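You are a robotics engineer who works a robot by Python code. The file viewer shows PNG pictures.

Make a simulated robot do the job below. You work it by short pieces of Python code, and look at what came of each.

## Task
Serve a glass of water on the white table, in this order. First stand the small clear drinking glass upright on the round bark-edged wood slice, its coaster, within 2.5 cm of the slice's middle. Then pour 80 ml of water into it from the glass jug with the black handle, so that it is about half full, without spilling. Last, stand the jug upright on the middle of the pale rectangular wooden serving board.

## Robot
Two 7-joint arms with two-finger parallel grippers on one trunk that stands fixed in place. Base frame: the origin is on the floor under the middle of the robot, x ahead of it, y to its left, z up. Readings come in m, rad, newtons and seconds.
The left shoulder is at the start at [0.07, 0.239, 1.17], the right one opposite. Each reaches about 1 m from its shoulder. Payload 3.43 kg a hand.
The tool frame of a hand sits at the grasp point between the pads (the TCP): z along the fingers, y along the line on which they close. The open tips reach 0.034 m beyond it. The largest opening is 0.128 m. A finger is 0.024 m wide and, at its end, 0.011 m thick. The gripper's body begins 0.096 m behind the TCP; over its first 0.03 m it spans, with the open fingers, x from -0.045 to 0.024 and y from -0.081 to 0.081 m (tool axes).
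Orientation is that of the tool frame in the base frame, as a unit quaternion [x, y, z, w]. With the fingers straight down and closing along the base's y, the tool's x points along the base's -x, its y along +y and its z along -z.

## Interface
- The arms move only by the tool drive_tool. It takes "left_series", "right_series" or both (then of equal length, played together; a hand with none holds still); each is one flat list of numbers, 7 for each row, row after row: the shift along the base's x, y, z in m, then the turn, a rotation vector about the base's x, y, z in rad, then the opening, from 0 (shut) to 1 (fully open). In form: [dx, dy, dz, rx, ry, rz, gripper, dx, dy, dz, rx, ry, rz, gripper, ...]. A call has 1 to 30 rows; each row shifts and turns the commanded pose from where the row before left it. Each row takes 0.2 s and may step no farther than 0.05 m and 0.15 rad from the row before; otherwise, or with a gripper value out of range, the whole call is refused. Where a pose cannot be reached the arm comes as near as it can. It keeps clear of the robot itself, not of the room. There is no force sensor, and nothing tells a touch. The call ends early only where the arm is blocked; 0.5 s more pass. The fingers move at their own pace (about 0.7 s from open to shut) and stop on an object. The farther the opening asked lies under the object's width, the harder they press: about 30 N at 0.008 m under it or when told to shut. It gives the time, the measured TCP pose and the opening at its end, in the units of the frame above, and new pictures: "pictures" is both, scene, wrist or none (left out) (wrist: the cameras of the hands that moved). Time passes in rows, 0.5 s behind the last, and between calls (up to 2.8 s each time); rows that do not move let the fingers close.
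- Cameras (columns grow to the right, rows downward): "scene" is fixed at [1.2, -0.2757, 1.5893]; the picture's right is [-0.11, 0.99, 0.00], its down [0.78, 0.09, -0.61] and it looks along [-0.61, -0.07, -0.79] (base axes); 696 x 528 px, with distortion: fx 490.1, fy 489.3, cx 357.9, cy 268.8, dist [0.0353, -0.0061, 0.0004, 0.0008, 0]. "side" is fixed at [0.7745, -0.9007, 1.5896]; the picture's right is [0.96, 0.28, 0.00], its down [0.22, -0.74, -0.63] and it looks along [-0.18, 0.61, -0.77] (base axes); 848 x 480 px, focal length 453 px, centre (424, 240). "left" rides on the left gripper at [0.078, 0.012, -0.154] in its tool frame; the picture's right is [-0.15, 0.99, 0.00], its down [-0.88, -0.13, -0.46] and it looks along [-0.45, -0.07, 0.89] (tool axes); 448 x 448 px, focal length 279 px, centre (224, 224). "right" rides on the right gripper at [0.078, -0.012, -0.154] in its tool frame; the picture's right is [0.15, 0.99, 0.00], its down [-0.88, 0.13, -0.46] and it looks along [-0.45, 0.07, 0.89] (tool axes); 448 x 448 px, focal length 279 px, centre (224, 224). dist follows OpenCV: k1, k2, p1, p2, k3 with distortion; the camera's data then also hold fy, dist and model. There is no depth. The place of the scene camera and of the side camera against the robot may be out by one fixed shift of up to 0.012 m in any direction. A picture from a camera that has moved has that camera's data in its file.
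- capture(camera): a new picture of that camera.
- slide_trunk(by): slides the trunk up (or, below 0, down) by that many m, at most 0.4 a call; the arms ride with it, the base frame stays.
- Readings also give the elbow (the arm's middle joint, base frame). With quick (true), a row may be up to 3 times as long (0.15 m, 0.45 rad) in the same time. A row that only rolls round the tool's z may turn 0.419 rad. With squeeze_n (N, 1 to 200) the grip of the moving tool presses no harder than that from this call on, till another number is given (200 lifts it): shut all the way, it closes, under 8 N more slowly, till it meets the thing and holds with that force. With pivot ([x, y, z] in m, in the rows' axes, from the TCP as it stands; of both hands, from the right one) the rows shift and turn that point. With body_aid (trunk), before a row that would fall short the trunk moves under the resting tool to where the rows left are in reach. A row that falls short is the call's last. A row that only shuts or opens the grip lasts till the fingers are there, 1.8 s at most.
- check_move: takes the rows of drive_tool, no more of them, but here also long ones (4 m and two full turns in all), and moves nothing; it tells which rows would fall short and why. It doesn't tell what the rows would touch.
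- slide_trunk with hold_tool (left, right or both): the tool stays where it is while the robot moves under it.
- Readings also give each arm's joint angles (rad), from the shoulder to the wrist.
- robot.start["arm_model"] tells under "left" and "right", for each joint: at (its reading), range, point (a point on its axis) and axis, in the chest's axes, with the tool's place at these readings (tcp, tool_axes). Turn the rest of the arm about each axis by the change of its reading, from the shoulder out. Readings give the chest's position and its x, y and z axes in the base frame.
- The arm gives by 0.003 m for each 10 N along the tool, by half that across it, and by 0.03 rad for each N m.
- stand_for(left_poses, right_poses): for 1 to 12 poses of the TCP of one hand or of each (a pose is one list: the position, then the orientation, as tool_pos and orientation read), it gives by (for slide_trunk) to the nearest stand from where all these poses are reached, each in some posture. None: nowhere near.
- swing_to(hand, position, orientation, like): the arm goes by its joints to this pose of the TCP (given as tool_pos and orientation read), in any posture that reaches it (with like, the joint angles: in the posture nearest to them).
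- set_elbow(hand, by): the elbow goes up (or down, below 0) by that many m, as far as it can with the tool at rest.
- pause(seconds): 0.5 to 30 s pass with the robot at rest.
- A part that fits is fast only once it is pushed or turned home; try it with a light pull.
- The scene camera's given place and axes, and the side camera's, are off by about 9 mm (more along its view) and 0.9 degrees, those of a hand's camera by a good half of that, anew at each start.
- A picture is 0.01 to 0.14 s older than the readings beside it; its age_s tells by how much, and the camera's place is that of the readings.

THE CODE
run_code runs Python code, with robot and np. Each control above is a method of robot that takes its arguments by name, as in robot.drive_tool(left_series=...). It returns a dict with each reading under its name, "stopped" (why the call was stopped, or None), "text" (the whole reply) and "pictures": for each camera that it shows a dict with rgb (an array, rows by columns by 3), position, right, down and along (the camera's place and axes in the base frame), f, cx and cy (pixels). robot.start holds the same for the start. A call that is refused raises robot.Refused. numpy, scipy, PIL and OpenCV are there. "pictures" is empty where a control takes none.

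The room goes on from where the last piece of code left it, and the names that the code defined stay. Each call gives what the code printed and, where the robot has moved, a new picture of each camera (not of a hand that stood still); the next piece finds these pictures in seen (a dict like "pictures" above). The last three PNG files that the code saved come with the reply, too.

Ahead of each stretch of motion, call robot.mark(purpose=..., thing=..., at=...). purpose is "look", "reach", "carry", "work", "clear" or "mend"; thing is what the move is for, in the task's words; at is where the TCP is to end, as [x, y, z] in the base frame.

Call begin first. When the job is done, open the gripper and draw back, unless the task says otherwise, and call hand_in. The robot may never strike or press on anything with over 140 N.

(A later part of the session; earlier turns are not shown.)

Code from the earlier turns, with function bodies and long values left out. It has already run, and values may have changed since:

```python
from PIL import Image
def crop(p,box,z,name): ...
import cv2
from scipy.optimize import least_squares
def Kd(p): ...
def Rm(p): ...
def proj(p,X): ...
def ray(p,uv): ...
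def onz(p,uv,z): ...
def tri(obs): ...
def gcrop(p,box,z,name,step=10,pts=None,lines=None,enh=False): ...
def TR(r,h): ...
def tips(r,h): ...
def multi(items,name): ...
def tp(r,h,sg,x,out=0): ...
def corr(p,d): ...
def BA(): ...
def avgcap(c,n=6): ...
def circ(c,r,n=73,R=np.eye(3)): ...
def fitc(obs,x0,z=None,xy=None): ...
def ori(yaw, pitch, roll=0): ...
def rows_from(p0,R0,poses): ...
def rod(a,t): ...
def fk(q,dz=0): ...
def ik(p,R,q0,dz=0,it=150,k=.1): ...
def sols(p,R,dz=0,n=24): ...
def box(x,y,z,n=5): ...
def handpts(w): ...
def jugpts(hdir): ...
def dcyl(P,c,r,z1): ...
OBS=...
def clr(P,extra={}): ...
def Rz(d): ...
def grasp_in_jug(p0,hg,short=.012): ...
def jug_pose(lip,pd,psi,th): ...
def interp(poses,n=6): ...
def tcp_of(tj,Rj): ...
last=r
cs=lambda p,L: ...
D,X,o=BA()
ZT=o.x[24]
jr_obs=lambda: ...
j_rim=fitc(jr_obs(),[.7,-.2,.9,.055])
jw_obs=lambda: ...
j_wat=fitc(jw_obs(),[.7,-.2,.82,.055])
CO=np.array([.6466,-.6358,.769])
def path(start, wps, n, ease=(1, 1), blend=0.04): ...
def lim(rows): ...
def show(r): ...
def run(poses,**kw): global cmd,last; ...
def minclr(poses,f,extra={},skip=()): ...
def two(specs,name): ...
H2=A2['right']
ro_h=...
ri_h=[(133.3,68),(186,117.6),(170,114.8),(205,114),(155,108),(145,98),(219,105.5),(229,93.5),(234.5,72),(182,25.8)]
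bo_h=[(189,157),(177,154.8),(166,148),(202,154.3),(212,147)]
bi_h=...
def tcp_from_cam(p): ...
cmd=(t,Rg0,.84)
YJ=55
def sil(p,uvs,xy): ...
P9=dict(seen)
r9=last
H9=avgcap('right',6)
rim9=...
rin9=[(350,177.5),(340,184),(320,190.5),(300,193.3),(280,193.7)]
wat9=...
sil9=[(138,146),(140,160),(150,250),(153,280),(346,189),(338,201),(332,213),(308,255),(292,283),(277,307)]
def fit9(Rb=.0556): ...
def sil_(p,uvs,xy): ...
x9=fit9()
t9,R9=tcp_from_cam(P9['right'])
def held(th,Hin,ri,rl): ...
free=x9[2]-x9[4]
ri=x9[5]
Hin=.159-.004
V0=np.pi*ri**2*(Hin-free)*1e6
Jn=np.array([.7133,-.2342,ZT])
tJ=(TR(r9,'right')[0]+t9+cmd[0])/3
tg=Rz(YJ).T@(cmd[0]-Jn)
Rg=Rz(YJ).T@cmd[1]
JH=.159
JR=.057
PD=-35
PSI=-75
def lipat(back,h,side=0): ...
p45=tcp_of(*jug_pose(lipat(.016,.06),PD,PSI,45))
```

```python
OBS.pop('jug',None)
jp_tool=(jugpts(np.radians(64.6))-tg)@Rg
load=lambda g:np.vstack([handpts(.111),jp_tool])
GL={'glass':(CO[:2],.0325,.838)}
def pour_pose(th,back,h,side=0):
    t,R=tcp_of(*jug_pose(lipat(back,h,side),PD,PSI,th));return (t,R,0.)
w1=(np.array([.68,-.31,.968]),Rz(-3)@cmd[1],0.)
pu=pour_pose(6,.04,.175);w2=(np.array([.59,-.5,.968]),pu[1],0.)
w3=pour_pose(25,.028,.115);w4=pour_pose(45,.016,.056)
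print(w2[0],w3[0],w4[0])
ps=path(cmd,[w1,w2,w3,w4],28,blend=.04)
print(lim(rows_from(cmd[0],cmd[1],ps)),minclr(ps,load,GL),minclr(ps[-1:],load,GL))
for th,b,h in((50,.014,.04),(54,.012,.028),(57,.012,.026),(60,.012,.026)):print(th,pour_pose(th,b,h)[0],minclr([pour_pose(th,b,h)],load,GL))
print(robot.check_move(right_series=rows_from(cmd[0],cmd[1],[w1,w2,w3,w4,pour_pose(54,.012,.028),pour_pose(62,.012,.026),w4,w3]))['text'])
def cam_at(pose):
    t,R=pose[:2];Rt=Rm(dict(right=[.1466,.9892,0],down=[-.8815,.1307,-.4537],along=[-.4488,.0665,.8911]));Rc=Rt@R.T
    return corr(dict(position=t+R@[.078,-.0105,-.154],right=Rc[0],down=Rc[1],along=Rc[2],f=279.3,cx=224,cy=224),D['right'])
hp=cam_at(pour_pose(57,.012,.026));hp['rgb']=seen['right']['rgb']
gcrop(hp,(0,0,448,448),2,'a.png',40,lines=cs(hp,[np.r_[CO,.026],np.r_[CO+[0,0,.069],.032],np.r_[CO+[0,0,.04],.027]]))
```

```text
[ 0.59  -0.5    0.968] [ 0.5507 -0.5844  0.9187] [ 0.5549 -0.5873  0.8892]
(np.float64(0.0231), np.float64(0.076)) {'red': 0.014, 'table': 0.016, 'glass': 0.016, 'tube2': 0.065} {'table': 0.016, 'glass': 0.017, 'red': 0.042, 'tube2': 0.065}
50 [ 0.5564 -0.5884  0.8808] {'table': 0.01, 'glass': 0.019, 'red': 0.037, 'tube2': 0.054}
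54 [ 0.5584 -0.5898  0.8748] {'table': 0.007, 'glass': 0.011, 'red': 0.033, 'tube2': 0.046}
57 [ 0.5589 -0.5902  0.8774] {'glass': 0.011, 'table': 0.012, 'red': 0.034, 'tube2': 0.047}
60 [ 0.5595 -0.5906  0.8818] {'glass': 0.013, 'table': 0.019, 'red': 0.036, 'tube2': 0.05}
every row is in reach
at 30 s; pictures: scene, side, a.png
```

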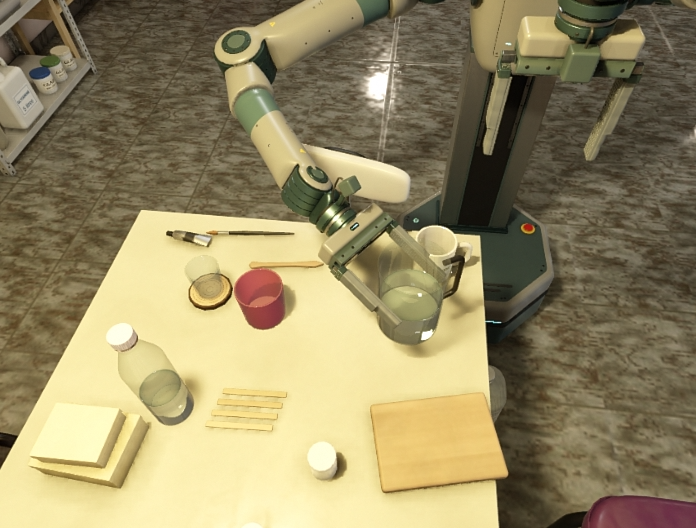

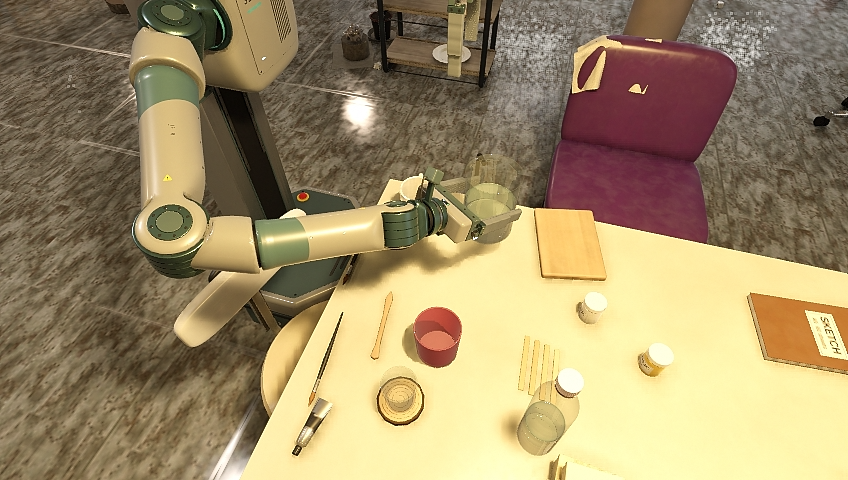

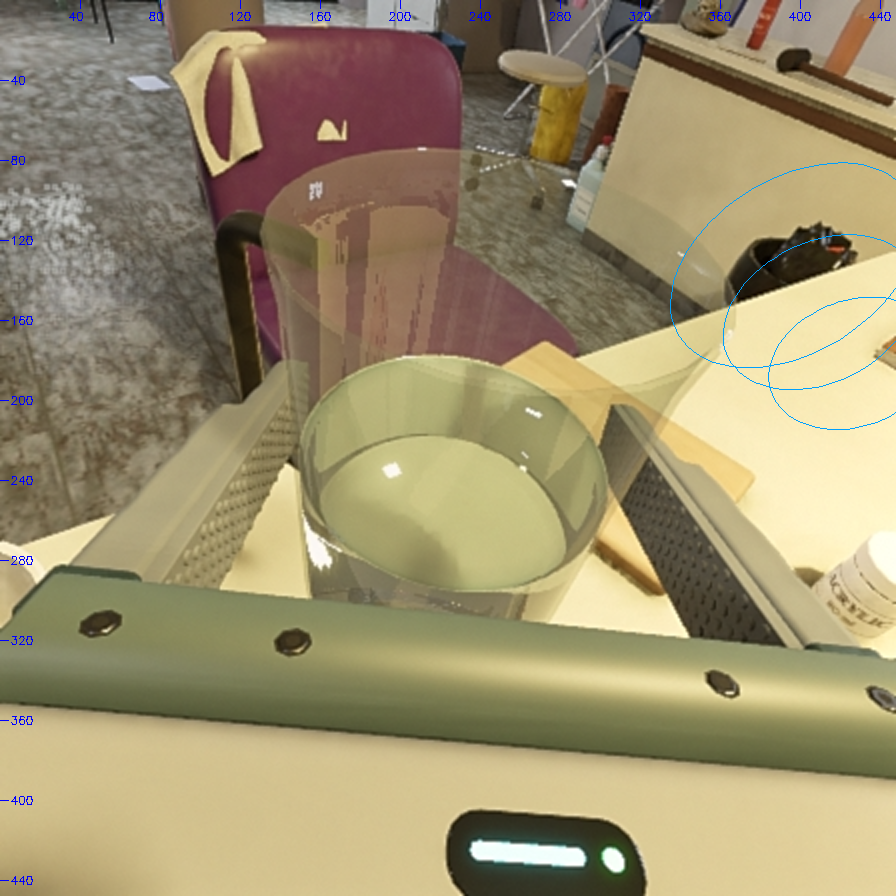

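```python
w1=(np.array([.675,-.31,.975]),Rz(-3)@cmd[1],0.)
w2=(np.array([.565,-.505,.975]),pour_pose(6,.04,.175)[1],0.)
w3=pour_pose(25,.034,.125);w4=pour_pose(45,.018,.058)
ps=path(cmd,[w1,w2,w3,w4],28,blend=.04)
print(lim(rows_from(cmd[0],cmd[1],ps)),minclr(ps,load,GL))
ck=robot.check_move(right_series=rows_from(cmd[0],cmd[1],ps))['text'];print(ck)
if ck.startswith('every'): r=run(ps)
```

```text
(np.float64(0.0233), np.float64(0.084)) {'table': 0.018, 'glass': 0.019, 'red': 0.032, 'tube2': 0.067}
every row is in reach
t 35.8 stopped None tcp [ 0.5546 -0.5843  0.8901] cmd-meas [-0.0014 -0.0019  0.0011] [ 0.03 -0.1   0.38] w 0.1103 q [0.853, 1.436, -1.234, 1.225, -0.271, 1.148, -0.977]
at 36 s; pictures: scene, right, side
```

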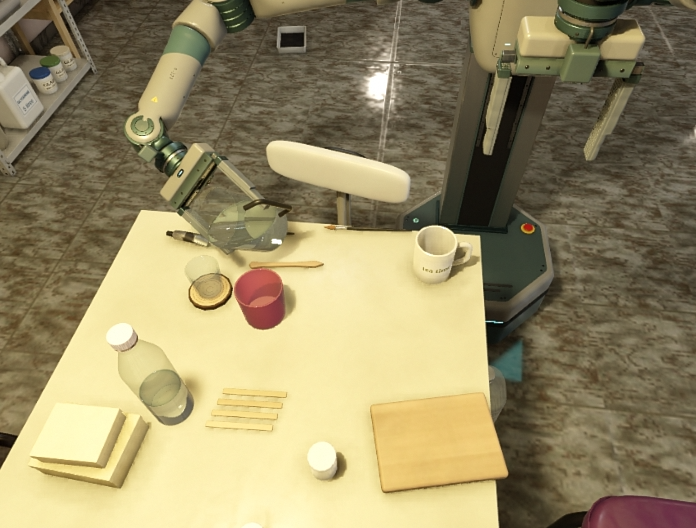

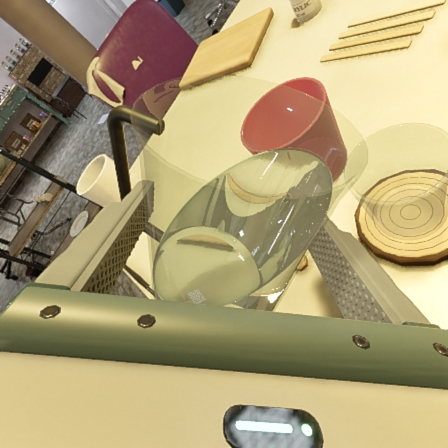

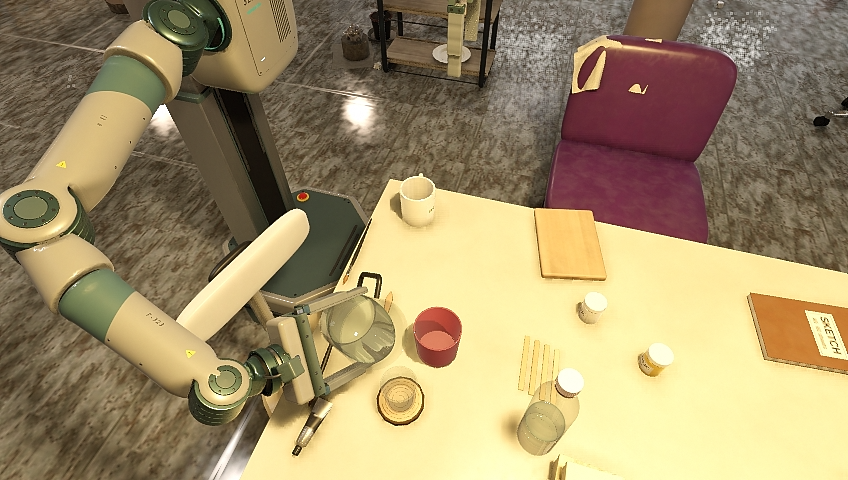

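```python
P10=dict(seen);r10=last;A10={c:avgcap(c,4) for c in('scene','side','right')};H10=A10['right']
def jug_from_tcp(t,R):
    Rj=R@Rg.T;return t-Rj@tg,Rj
def jug_lines(tj,Rj,V=None):
    L=[circ(tj+Rj@[0,0,z],rr,R=Rj) for z,rr in((0,.054),(JH,JR))]
    return L
# rim and water circle as the hand camera saw them at the grasp, carried along with that camera
def carry(P,Ha,Hb): return ((P-Ha['position'])@Rm(Ha).T)@Rm(Hb)+Hb['position']
rimW=circ([.714,-.233,.918],.0562);axW=np.array([[.7142,-.2331,.841],[.7142,-.2331,.918]])
def water_line(H,dlev=0):
    a=carry(axW,H9,H);u=a[1]-a[0];u/=np.linalg.norm(u);c=carry(circ(axW[0],.0525),H9,H)
    return c+np.outer((a[0][2]+dlev-c[:,2])/u[2],u),np.degrees(np.arccos(u[2])),np.degrees(np.arctan2(u[1],u[0]))
rim=carry(rimW,H9,H10);wl,th,pd_=water_line(H10);print('tilt',th,pd_,'lip',rim[rim[:,2].argmin()],'planned',lipat(.018,.058),'water z',wl[0,2])
GLs=[np.r_[CO,.026],np.r_[CO+[0,0,.069],.032]]
gcrop(H10,(100,60,448,320),4,'a.png',20,lines=[proj(H10,rim),proj(H10,wl)]+cs(H10,GLs))
gcrop(H10,(290,90,448,280),7,'b.png',10,enh=1)
tj,Rj=jug_from_tcp(*TR(r10,'right'))
two([(A10[c],b,6,dict(lines=[proj(A10[c],l) for l in jug_lines(tj,Rj)+[wl]]+cs(A10[c],GLs))) for c,b in(('scene',(170,175,300,315)),('side',(310,265,430,430)))],'c.png')
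```

```text
tilt 44.72364470481301 -34.94855918892248 lip [ 0.6313 -0.6244  0.8981] planned [ 0.6319 -0.6255  0.896 ] water z 0.882762509615997
at 36 s; pictures: a.png, b.png, c.png
```

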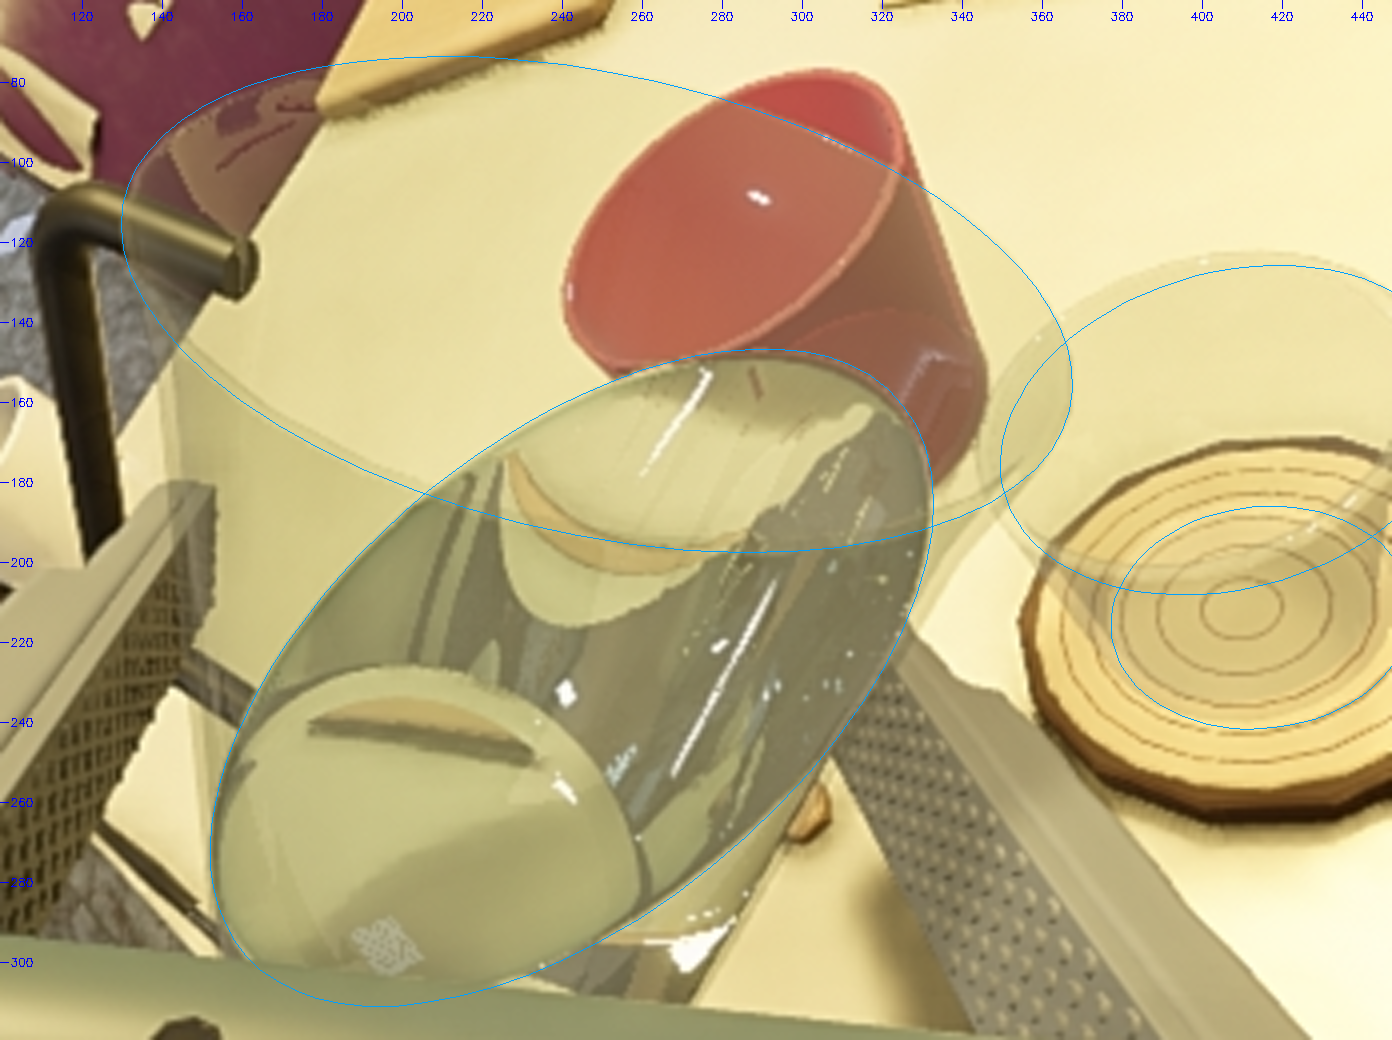

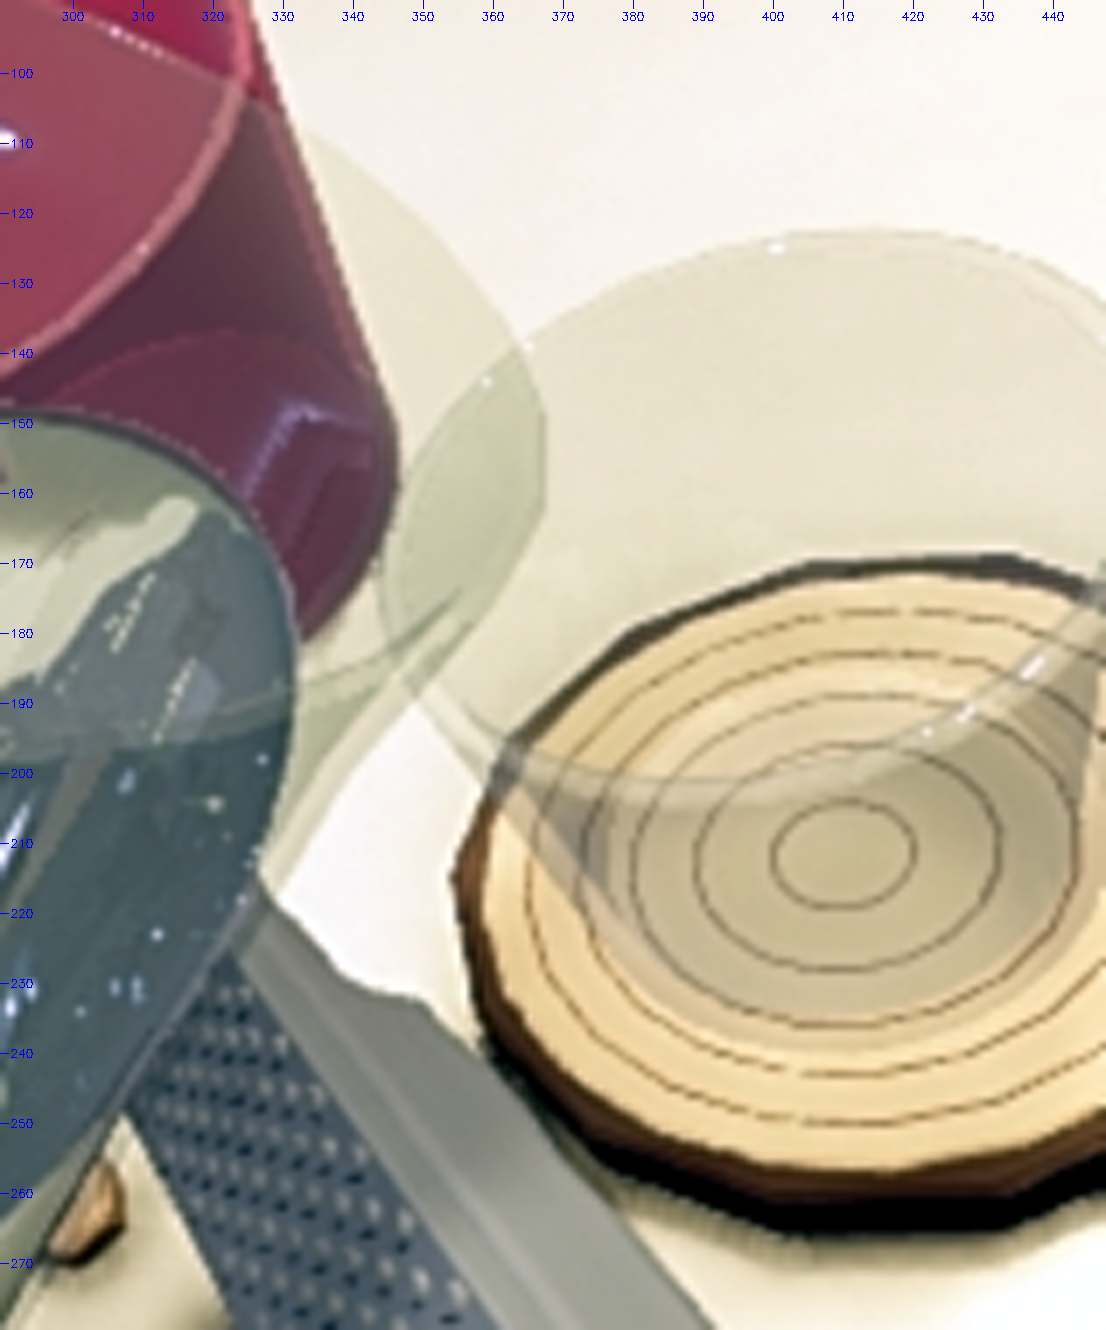

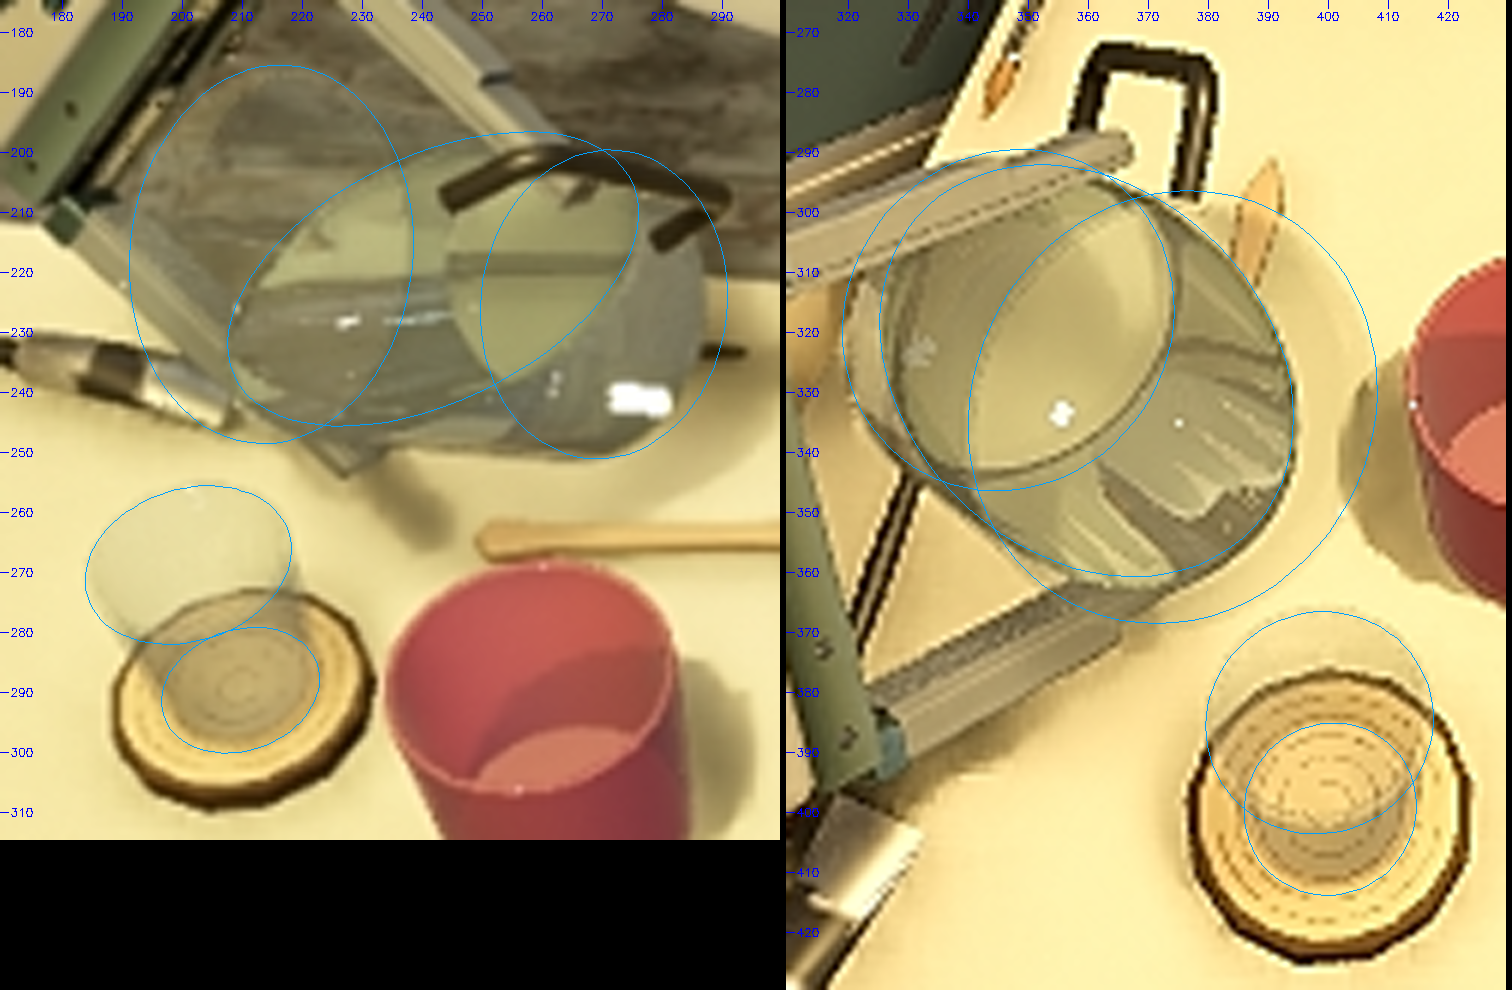

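```python
def fitglass(Ro):
    def res(x):
        cx,cy,zr,rin,zb,rb,zi,rbi=x;f=lambda uv,z,rr:list(np.linalg.norm(onz(H2,uv,z)[:,:2]-[cx,cy],axis=1)-rr)
        return np.array(f(ro_h,zr,Ro)+f(ri_h,zr,rin)+f(bo_h,zb,rb)+f(bi_h,zi,rbi))*1e3
    o=least_squares(res,[.831,-.378,.827,.029,.759,.026,.763,.0235]);x=o.x
    print('Ro',Ro,'H',x[2]-x[4],'rin',x[3],'rb',x[5],'floor',x[6]-x[4],'rbi',x[7],'rms',np.sqrt((o.fun**2).mean()).round(2));return x
for Ro in(.0314,.0317,.032):
    x=fitglass(Ro);Hi=x[2]-x[6];rr=lambda h:x[7]+(x[3]-x[7])*h/Hi
    V=lambda h:np.pi/3*h*(x[7]**2+x[7]*rr(h)+rr(h)**2)*1e6
    hs=np.linspace(0,Hi,200);h80=np.interp(80,V(hs),hs);print('   cap',V(Hi),'80ml: above floor',h80,'below rim',Hi-h80)
g10=[(343.7,175),(347,160),(356,147),(370,135.7),(390,126),(413,122.2),(432,124),(446,131),(349,189),(362,200.5),(380,205.5),(400,205.5),(420,199.5),(440,186)]
gq=fitc([(H10,g10)],[.646,-.635,.838,.032],z=.838)
for z in(.836,.84):fitc([(H10,g10)],gq,z=z)
print('coaster by hand',onz(H10,[(410,211.7)],.769))
gf=fitc([(A10['scene'],[(183.7,270),(188,261.5),(203,255.3),(214,258),(218.3,265)]),(A10['side'],[(379.7,384),(385,372.5),(399,366),(412,371),(417.5,383)])],gq)
```

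```text
Ro 0.0314 H 0.06931465530210579 rin 0.028767228378337544 rb 0.025550106259664904 floor 0.0034834173088049702 rbi 0.022799285140623383 rms 0.3
   cap 138.09950509911974 80ml: above floor 0.04169448595532526 below rim 0.024136752037975558
Ro 0.0317 H 0.0699768971799295 rin 0.02904207450468355 rb 0.025794215563174266 floor 0.003516698327729273 rbi 0.023017112701972365 rms 0.31
   cap 142.09570936173424 80ml: above floor 0.04106585755843963 below rim 0.025394341293760593
Ro 0.032 H 0.07063913911118047 rin 0.029316920635818203 rb 0.026038324858382512 floor 0.003549979382801438 rbi 0.02323494026750342 rms 0.31
   cap 146.16827200001572 80ml: above floor 0.040449442072930615 below rim 0.026639717655448418
[ 0.6483 -0.6316  0.838   0.033 ] rms mm 0.4
[ 0.6495 -0.6308  0.836   0.0333] rms mm 0.4
[ 0.647  -0.6324  0.84    0.0326] rms mm 0.39
coaster by hand [[ 0.6472 -0.6338  0.769 ]]
[ 0.6469 -0.6355  0.8391  0.0321] rms mm 0.25
at 36 s; pictures: none, as the robot has not moved
```

```python
SIDE=.0025
def pp(th):
    h=np.interp(th,[45,50,54,57,62],[.058,.042,.031,.028,.027]);b=np.interp(th,[45,54],[.018,.011]);sd=np.interp(th,[45,50],[0,SIDE])
    return pour_pose(th,b,h,sd)
ths=[45.3,46.2,47.5,49,50.4,51.7,52.8,53.7,54.4,55,55.5,55.9,56.3,56.5]
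ps=[pp(t) for t in ths]
print(lim(rows_from(cmd[0],cmd[1],ps)),minclr(ps,load,GL))
robot.mark(purpose='work',thing='pour 80 ml of water from the jug into the glass',at=[float(v) for v in pp(58)[0]])
r=run(ps,pictures='wrist');TH=56.5
seq=[(r['time_s'],r['pictures']['right'])]
for i in range(4):
    c=robot.capture(camera='right');seq.append((c.get('time_s'),c['pictures']['right']))
print([t for t,p in seq],[round(water_line(corr(p,D['right']))[1],2) for t,p in seq])
def strip(seq,name,b=(300,60,448,240),z=3,n=3):
    ims=[cv2.resize(p['rgb'][b[1]:b[3],b[0]:b[2]],None,fx=z,fy=z,interpolation=cv2.INTER_CUBIC) for t,p in seq]
    while len(ims)%n:ims.append(ims[0]*0)
    Image.fromarray(np.vstack([np.hstack(ims[i:i+n]) for i in range(0,len(ims),n)])).save(name)
strip(seq,'a.png')
```

```text
(np.float64(0.0029), np.float64(0.026)) {'table': 0.01, 'glass': 0.013, 'red': 0.033, 'tube2': 0.049}
t 39.1 stopped None tcp [ 0.5623 -0.5864  0.8775] cmd-meas [-0.0013 -0.0022  0.0016] [ 0.16 -0.05  0.21] w 0.1103 q [0.89, 1.344, -1.246, 1.059, -0.3, 1.311, -0.806]
[39.1, None, None, None, None] [np.float64(56.19), np.float64(56.19), np.float64(56.2), np.float64(56.2), np.float64(56.2)]
at 41 s; pictures: scene, right, side, a.png
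```

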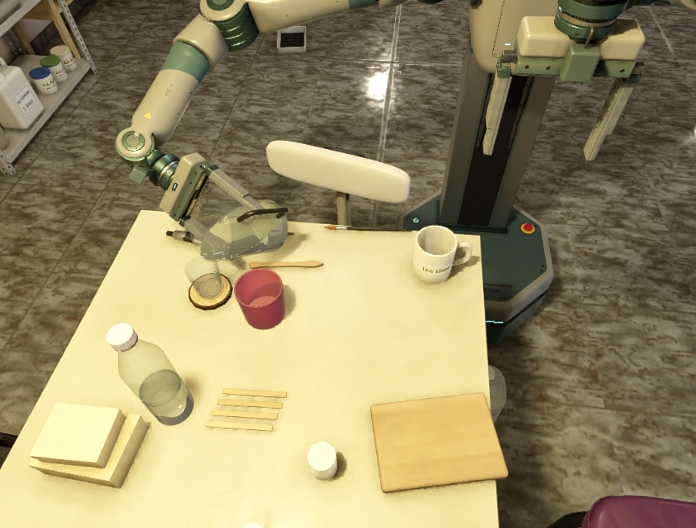

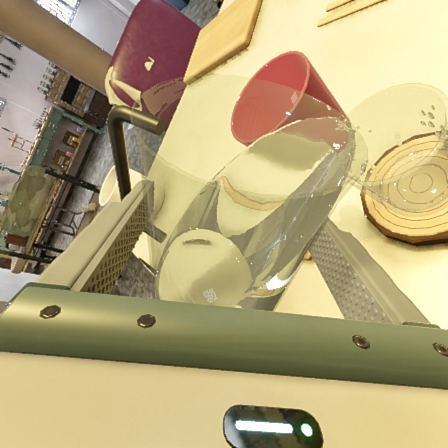

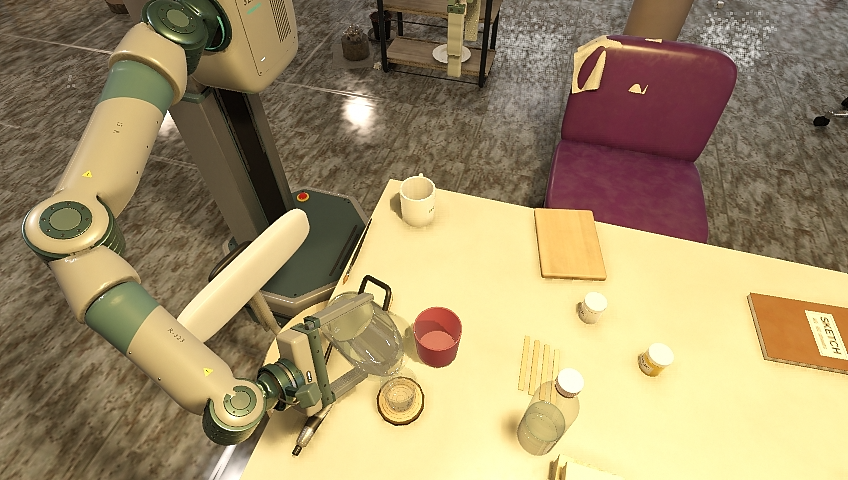

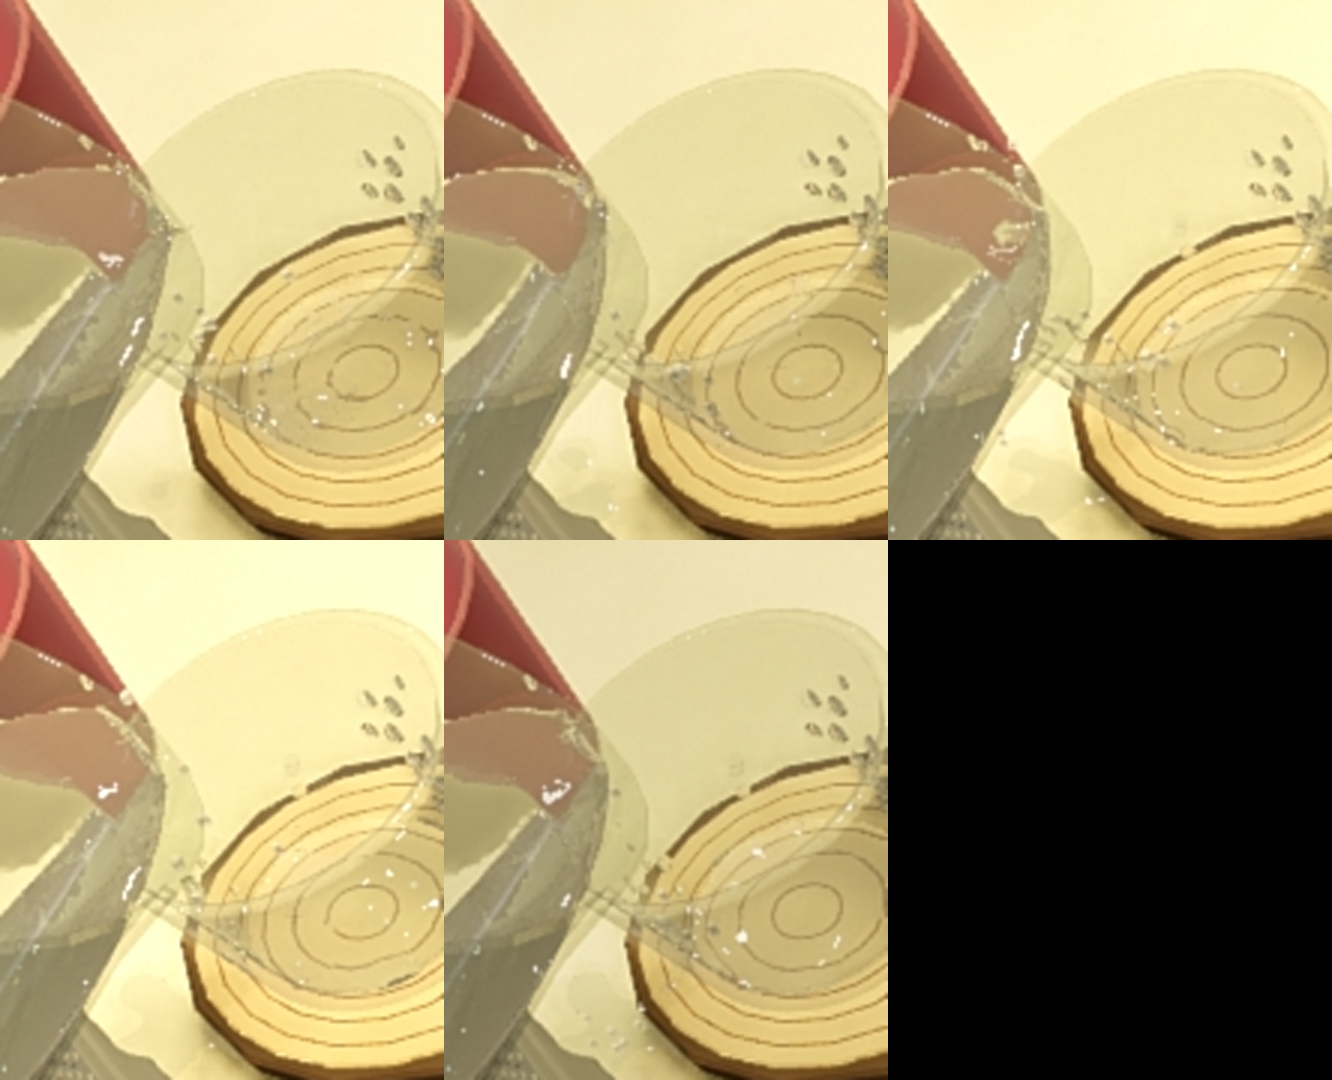

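```python
robot.mark(purpose='mend',thing='stop the dribble from the jug',at=[float(v) for v in pour_pose(52,0,.044,SIDE)[0]])
r=run([pour_pose(54,.004,.037,SIDE),pour_pose(52.3,0,.043,SIDE),pour_pose(52,0,.044,SIDE)],pictures='wrist');TH=52
seq2=[(r['time_s'],r['pictures']['right'])]
for i in range(3):
    c=robot.capture(camera='right');seq2.append((None,c['pictures']['right']))
strip(seq2,'a.png',b=(290,70,448,270),z=4,n=2)
```

```text
t 43.7 stopped None tcp [ 0.5714 -0.5925  0.8873] cmd-meas [-0.002  -0.002   0.0005] [-0.08 -0.42  0.13] w 0.1103 q [0.955, 1.349, -1.299, 1.054, -0.297, 1.293, -0.855]
at 45 s; pictures: scene, right, side, a.png
```

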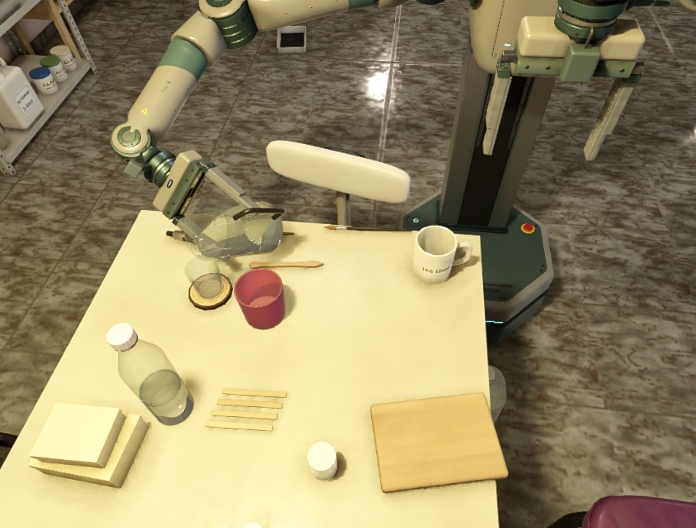

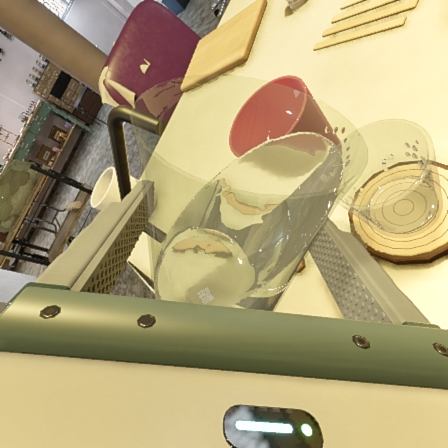

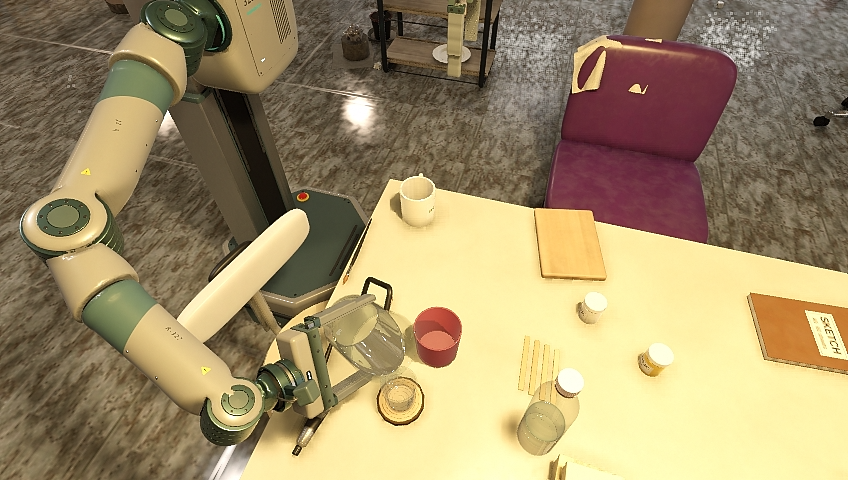

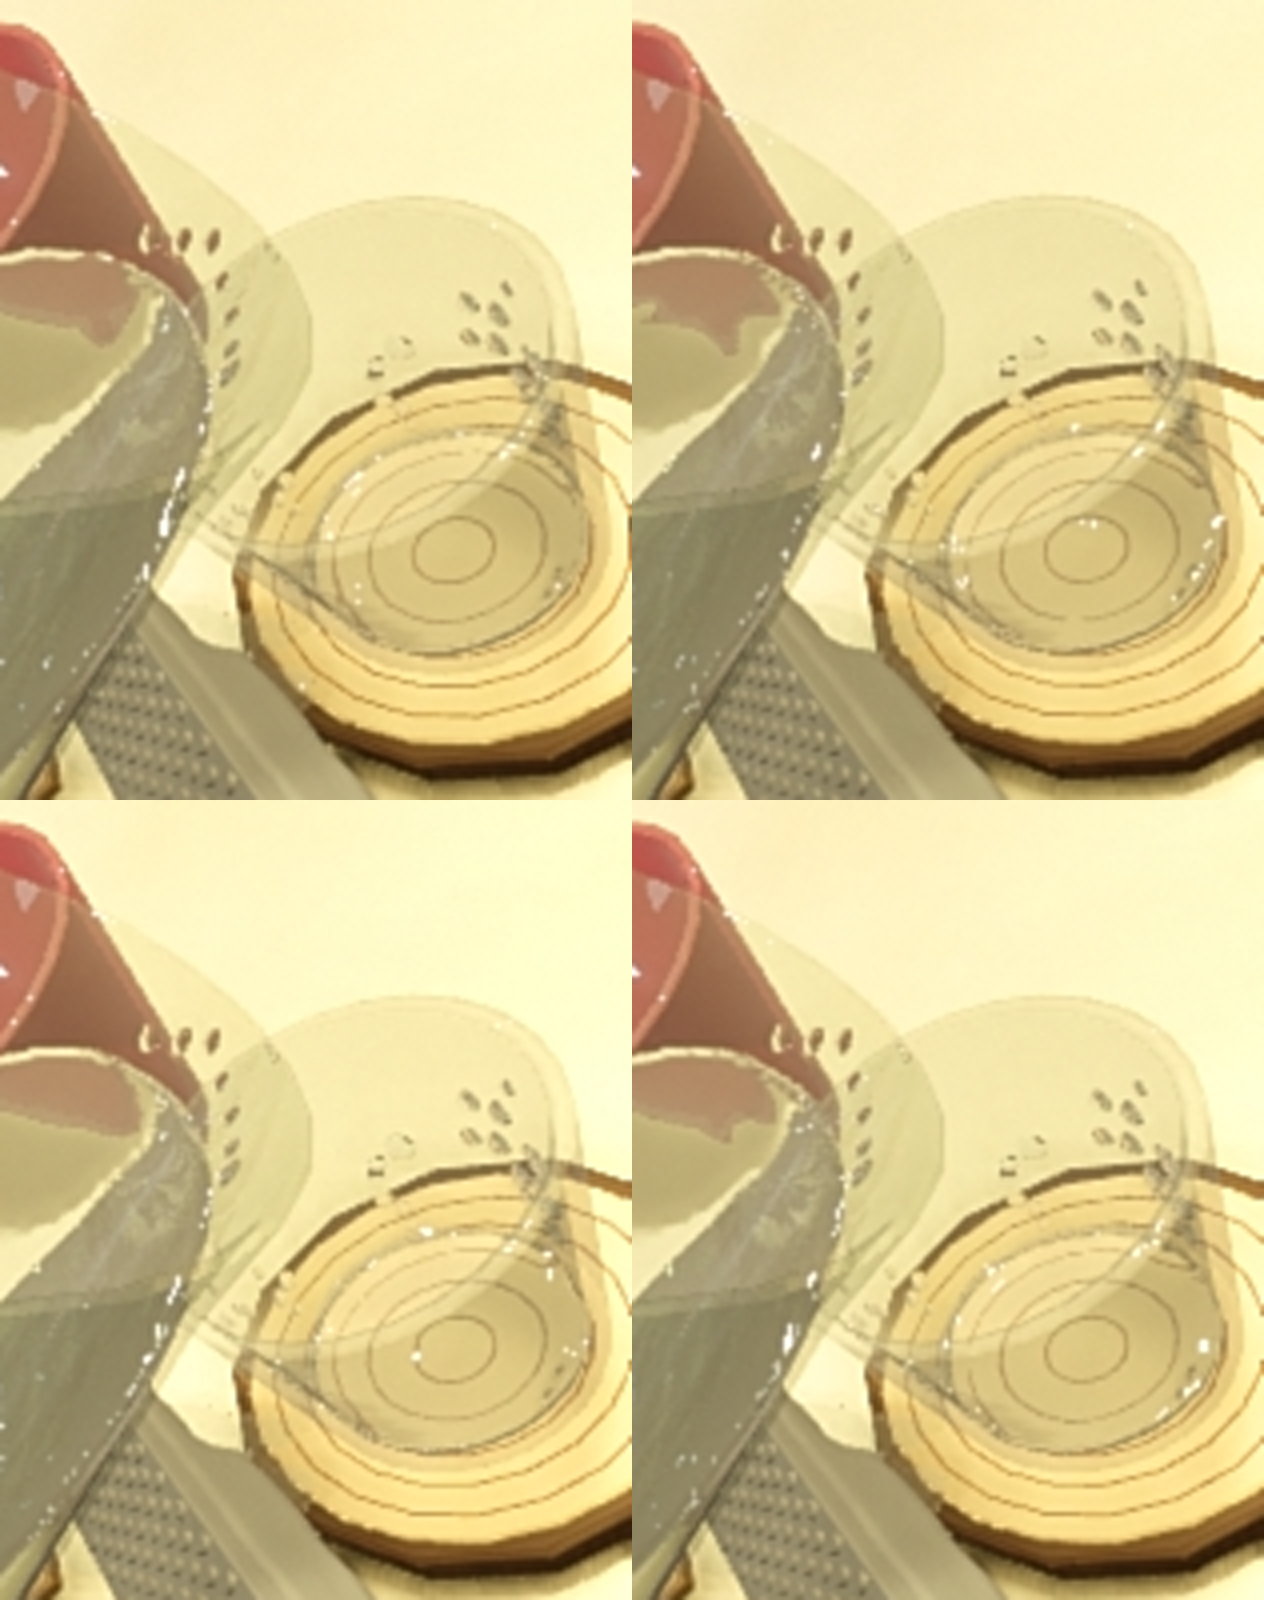

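```python
P11=dict(seen);r11=last;A11={c:avgcap(c,6) for c in('scene','side','right')};H11=A11['right']
gcrop(H11,(320,105,448,270),8,'a.png',10,enh=1)
two([(A11['scene'],(175,235,265,315),9,{}),(A11['side'],(340,335,432,430),8,{})],'b.png')
def ratio(a,b,box,z):
    x0,y0,x1,y1=box;A=a['rgb'].astype(float)[y0:y1,x0:x1];B=b['rgb'].astype(float)[y0:y1,x0:x1]
    d=np.clip(128+(A-B-np.median(A-B,axis=(0,1)))*6,0,255).astype(np.uint8);return d
def diffimg(a,b,k=6):
    A=a['rgb'].astype(float);B=b['rgb'].astype(float);return np.clip(128+(A-B)*k,0,255).astype(np.uint8)
two([(diffimg(A11['scene'],A10['scene']),(175,235,265,315),9,{}),(diffimg(A11['side'],A10['side']),(340,335,432,430),8,{})],'c.png')
```

```text
at 45 s; pictures: a.png, b.png, c.png
```

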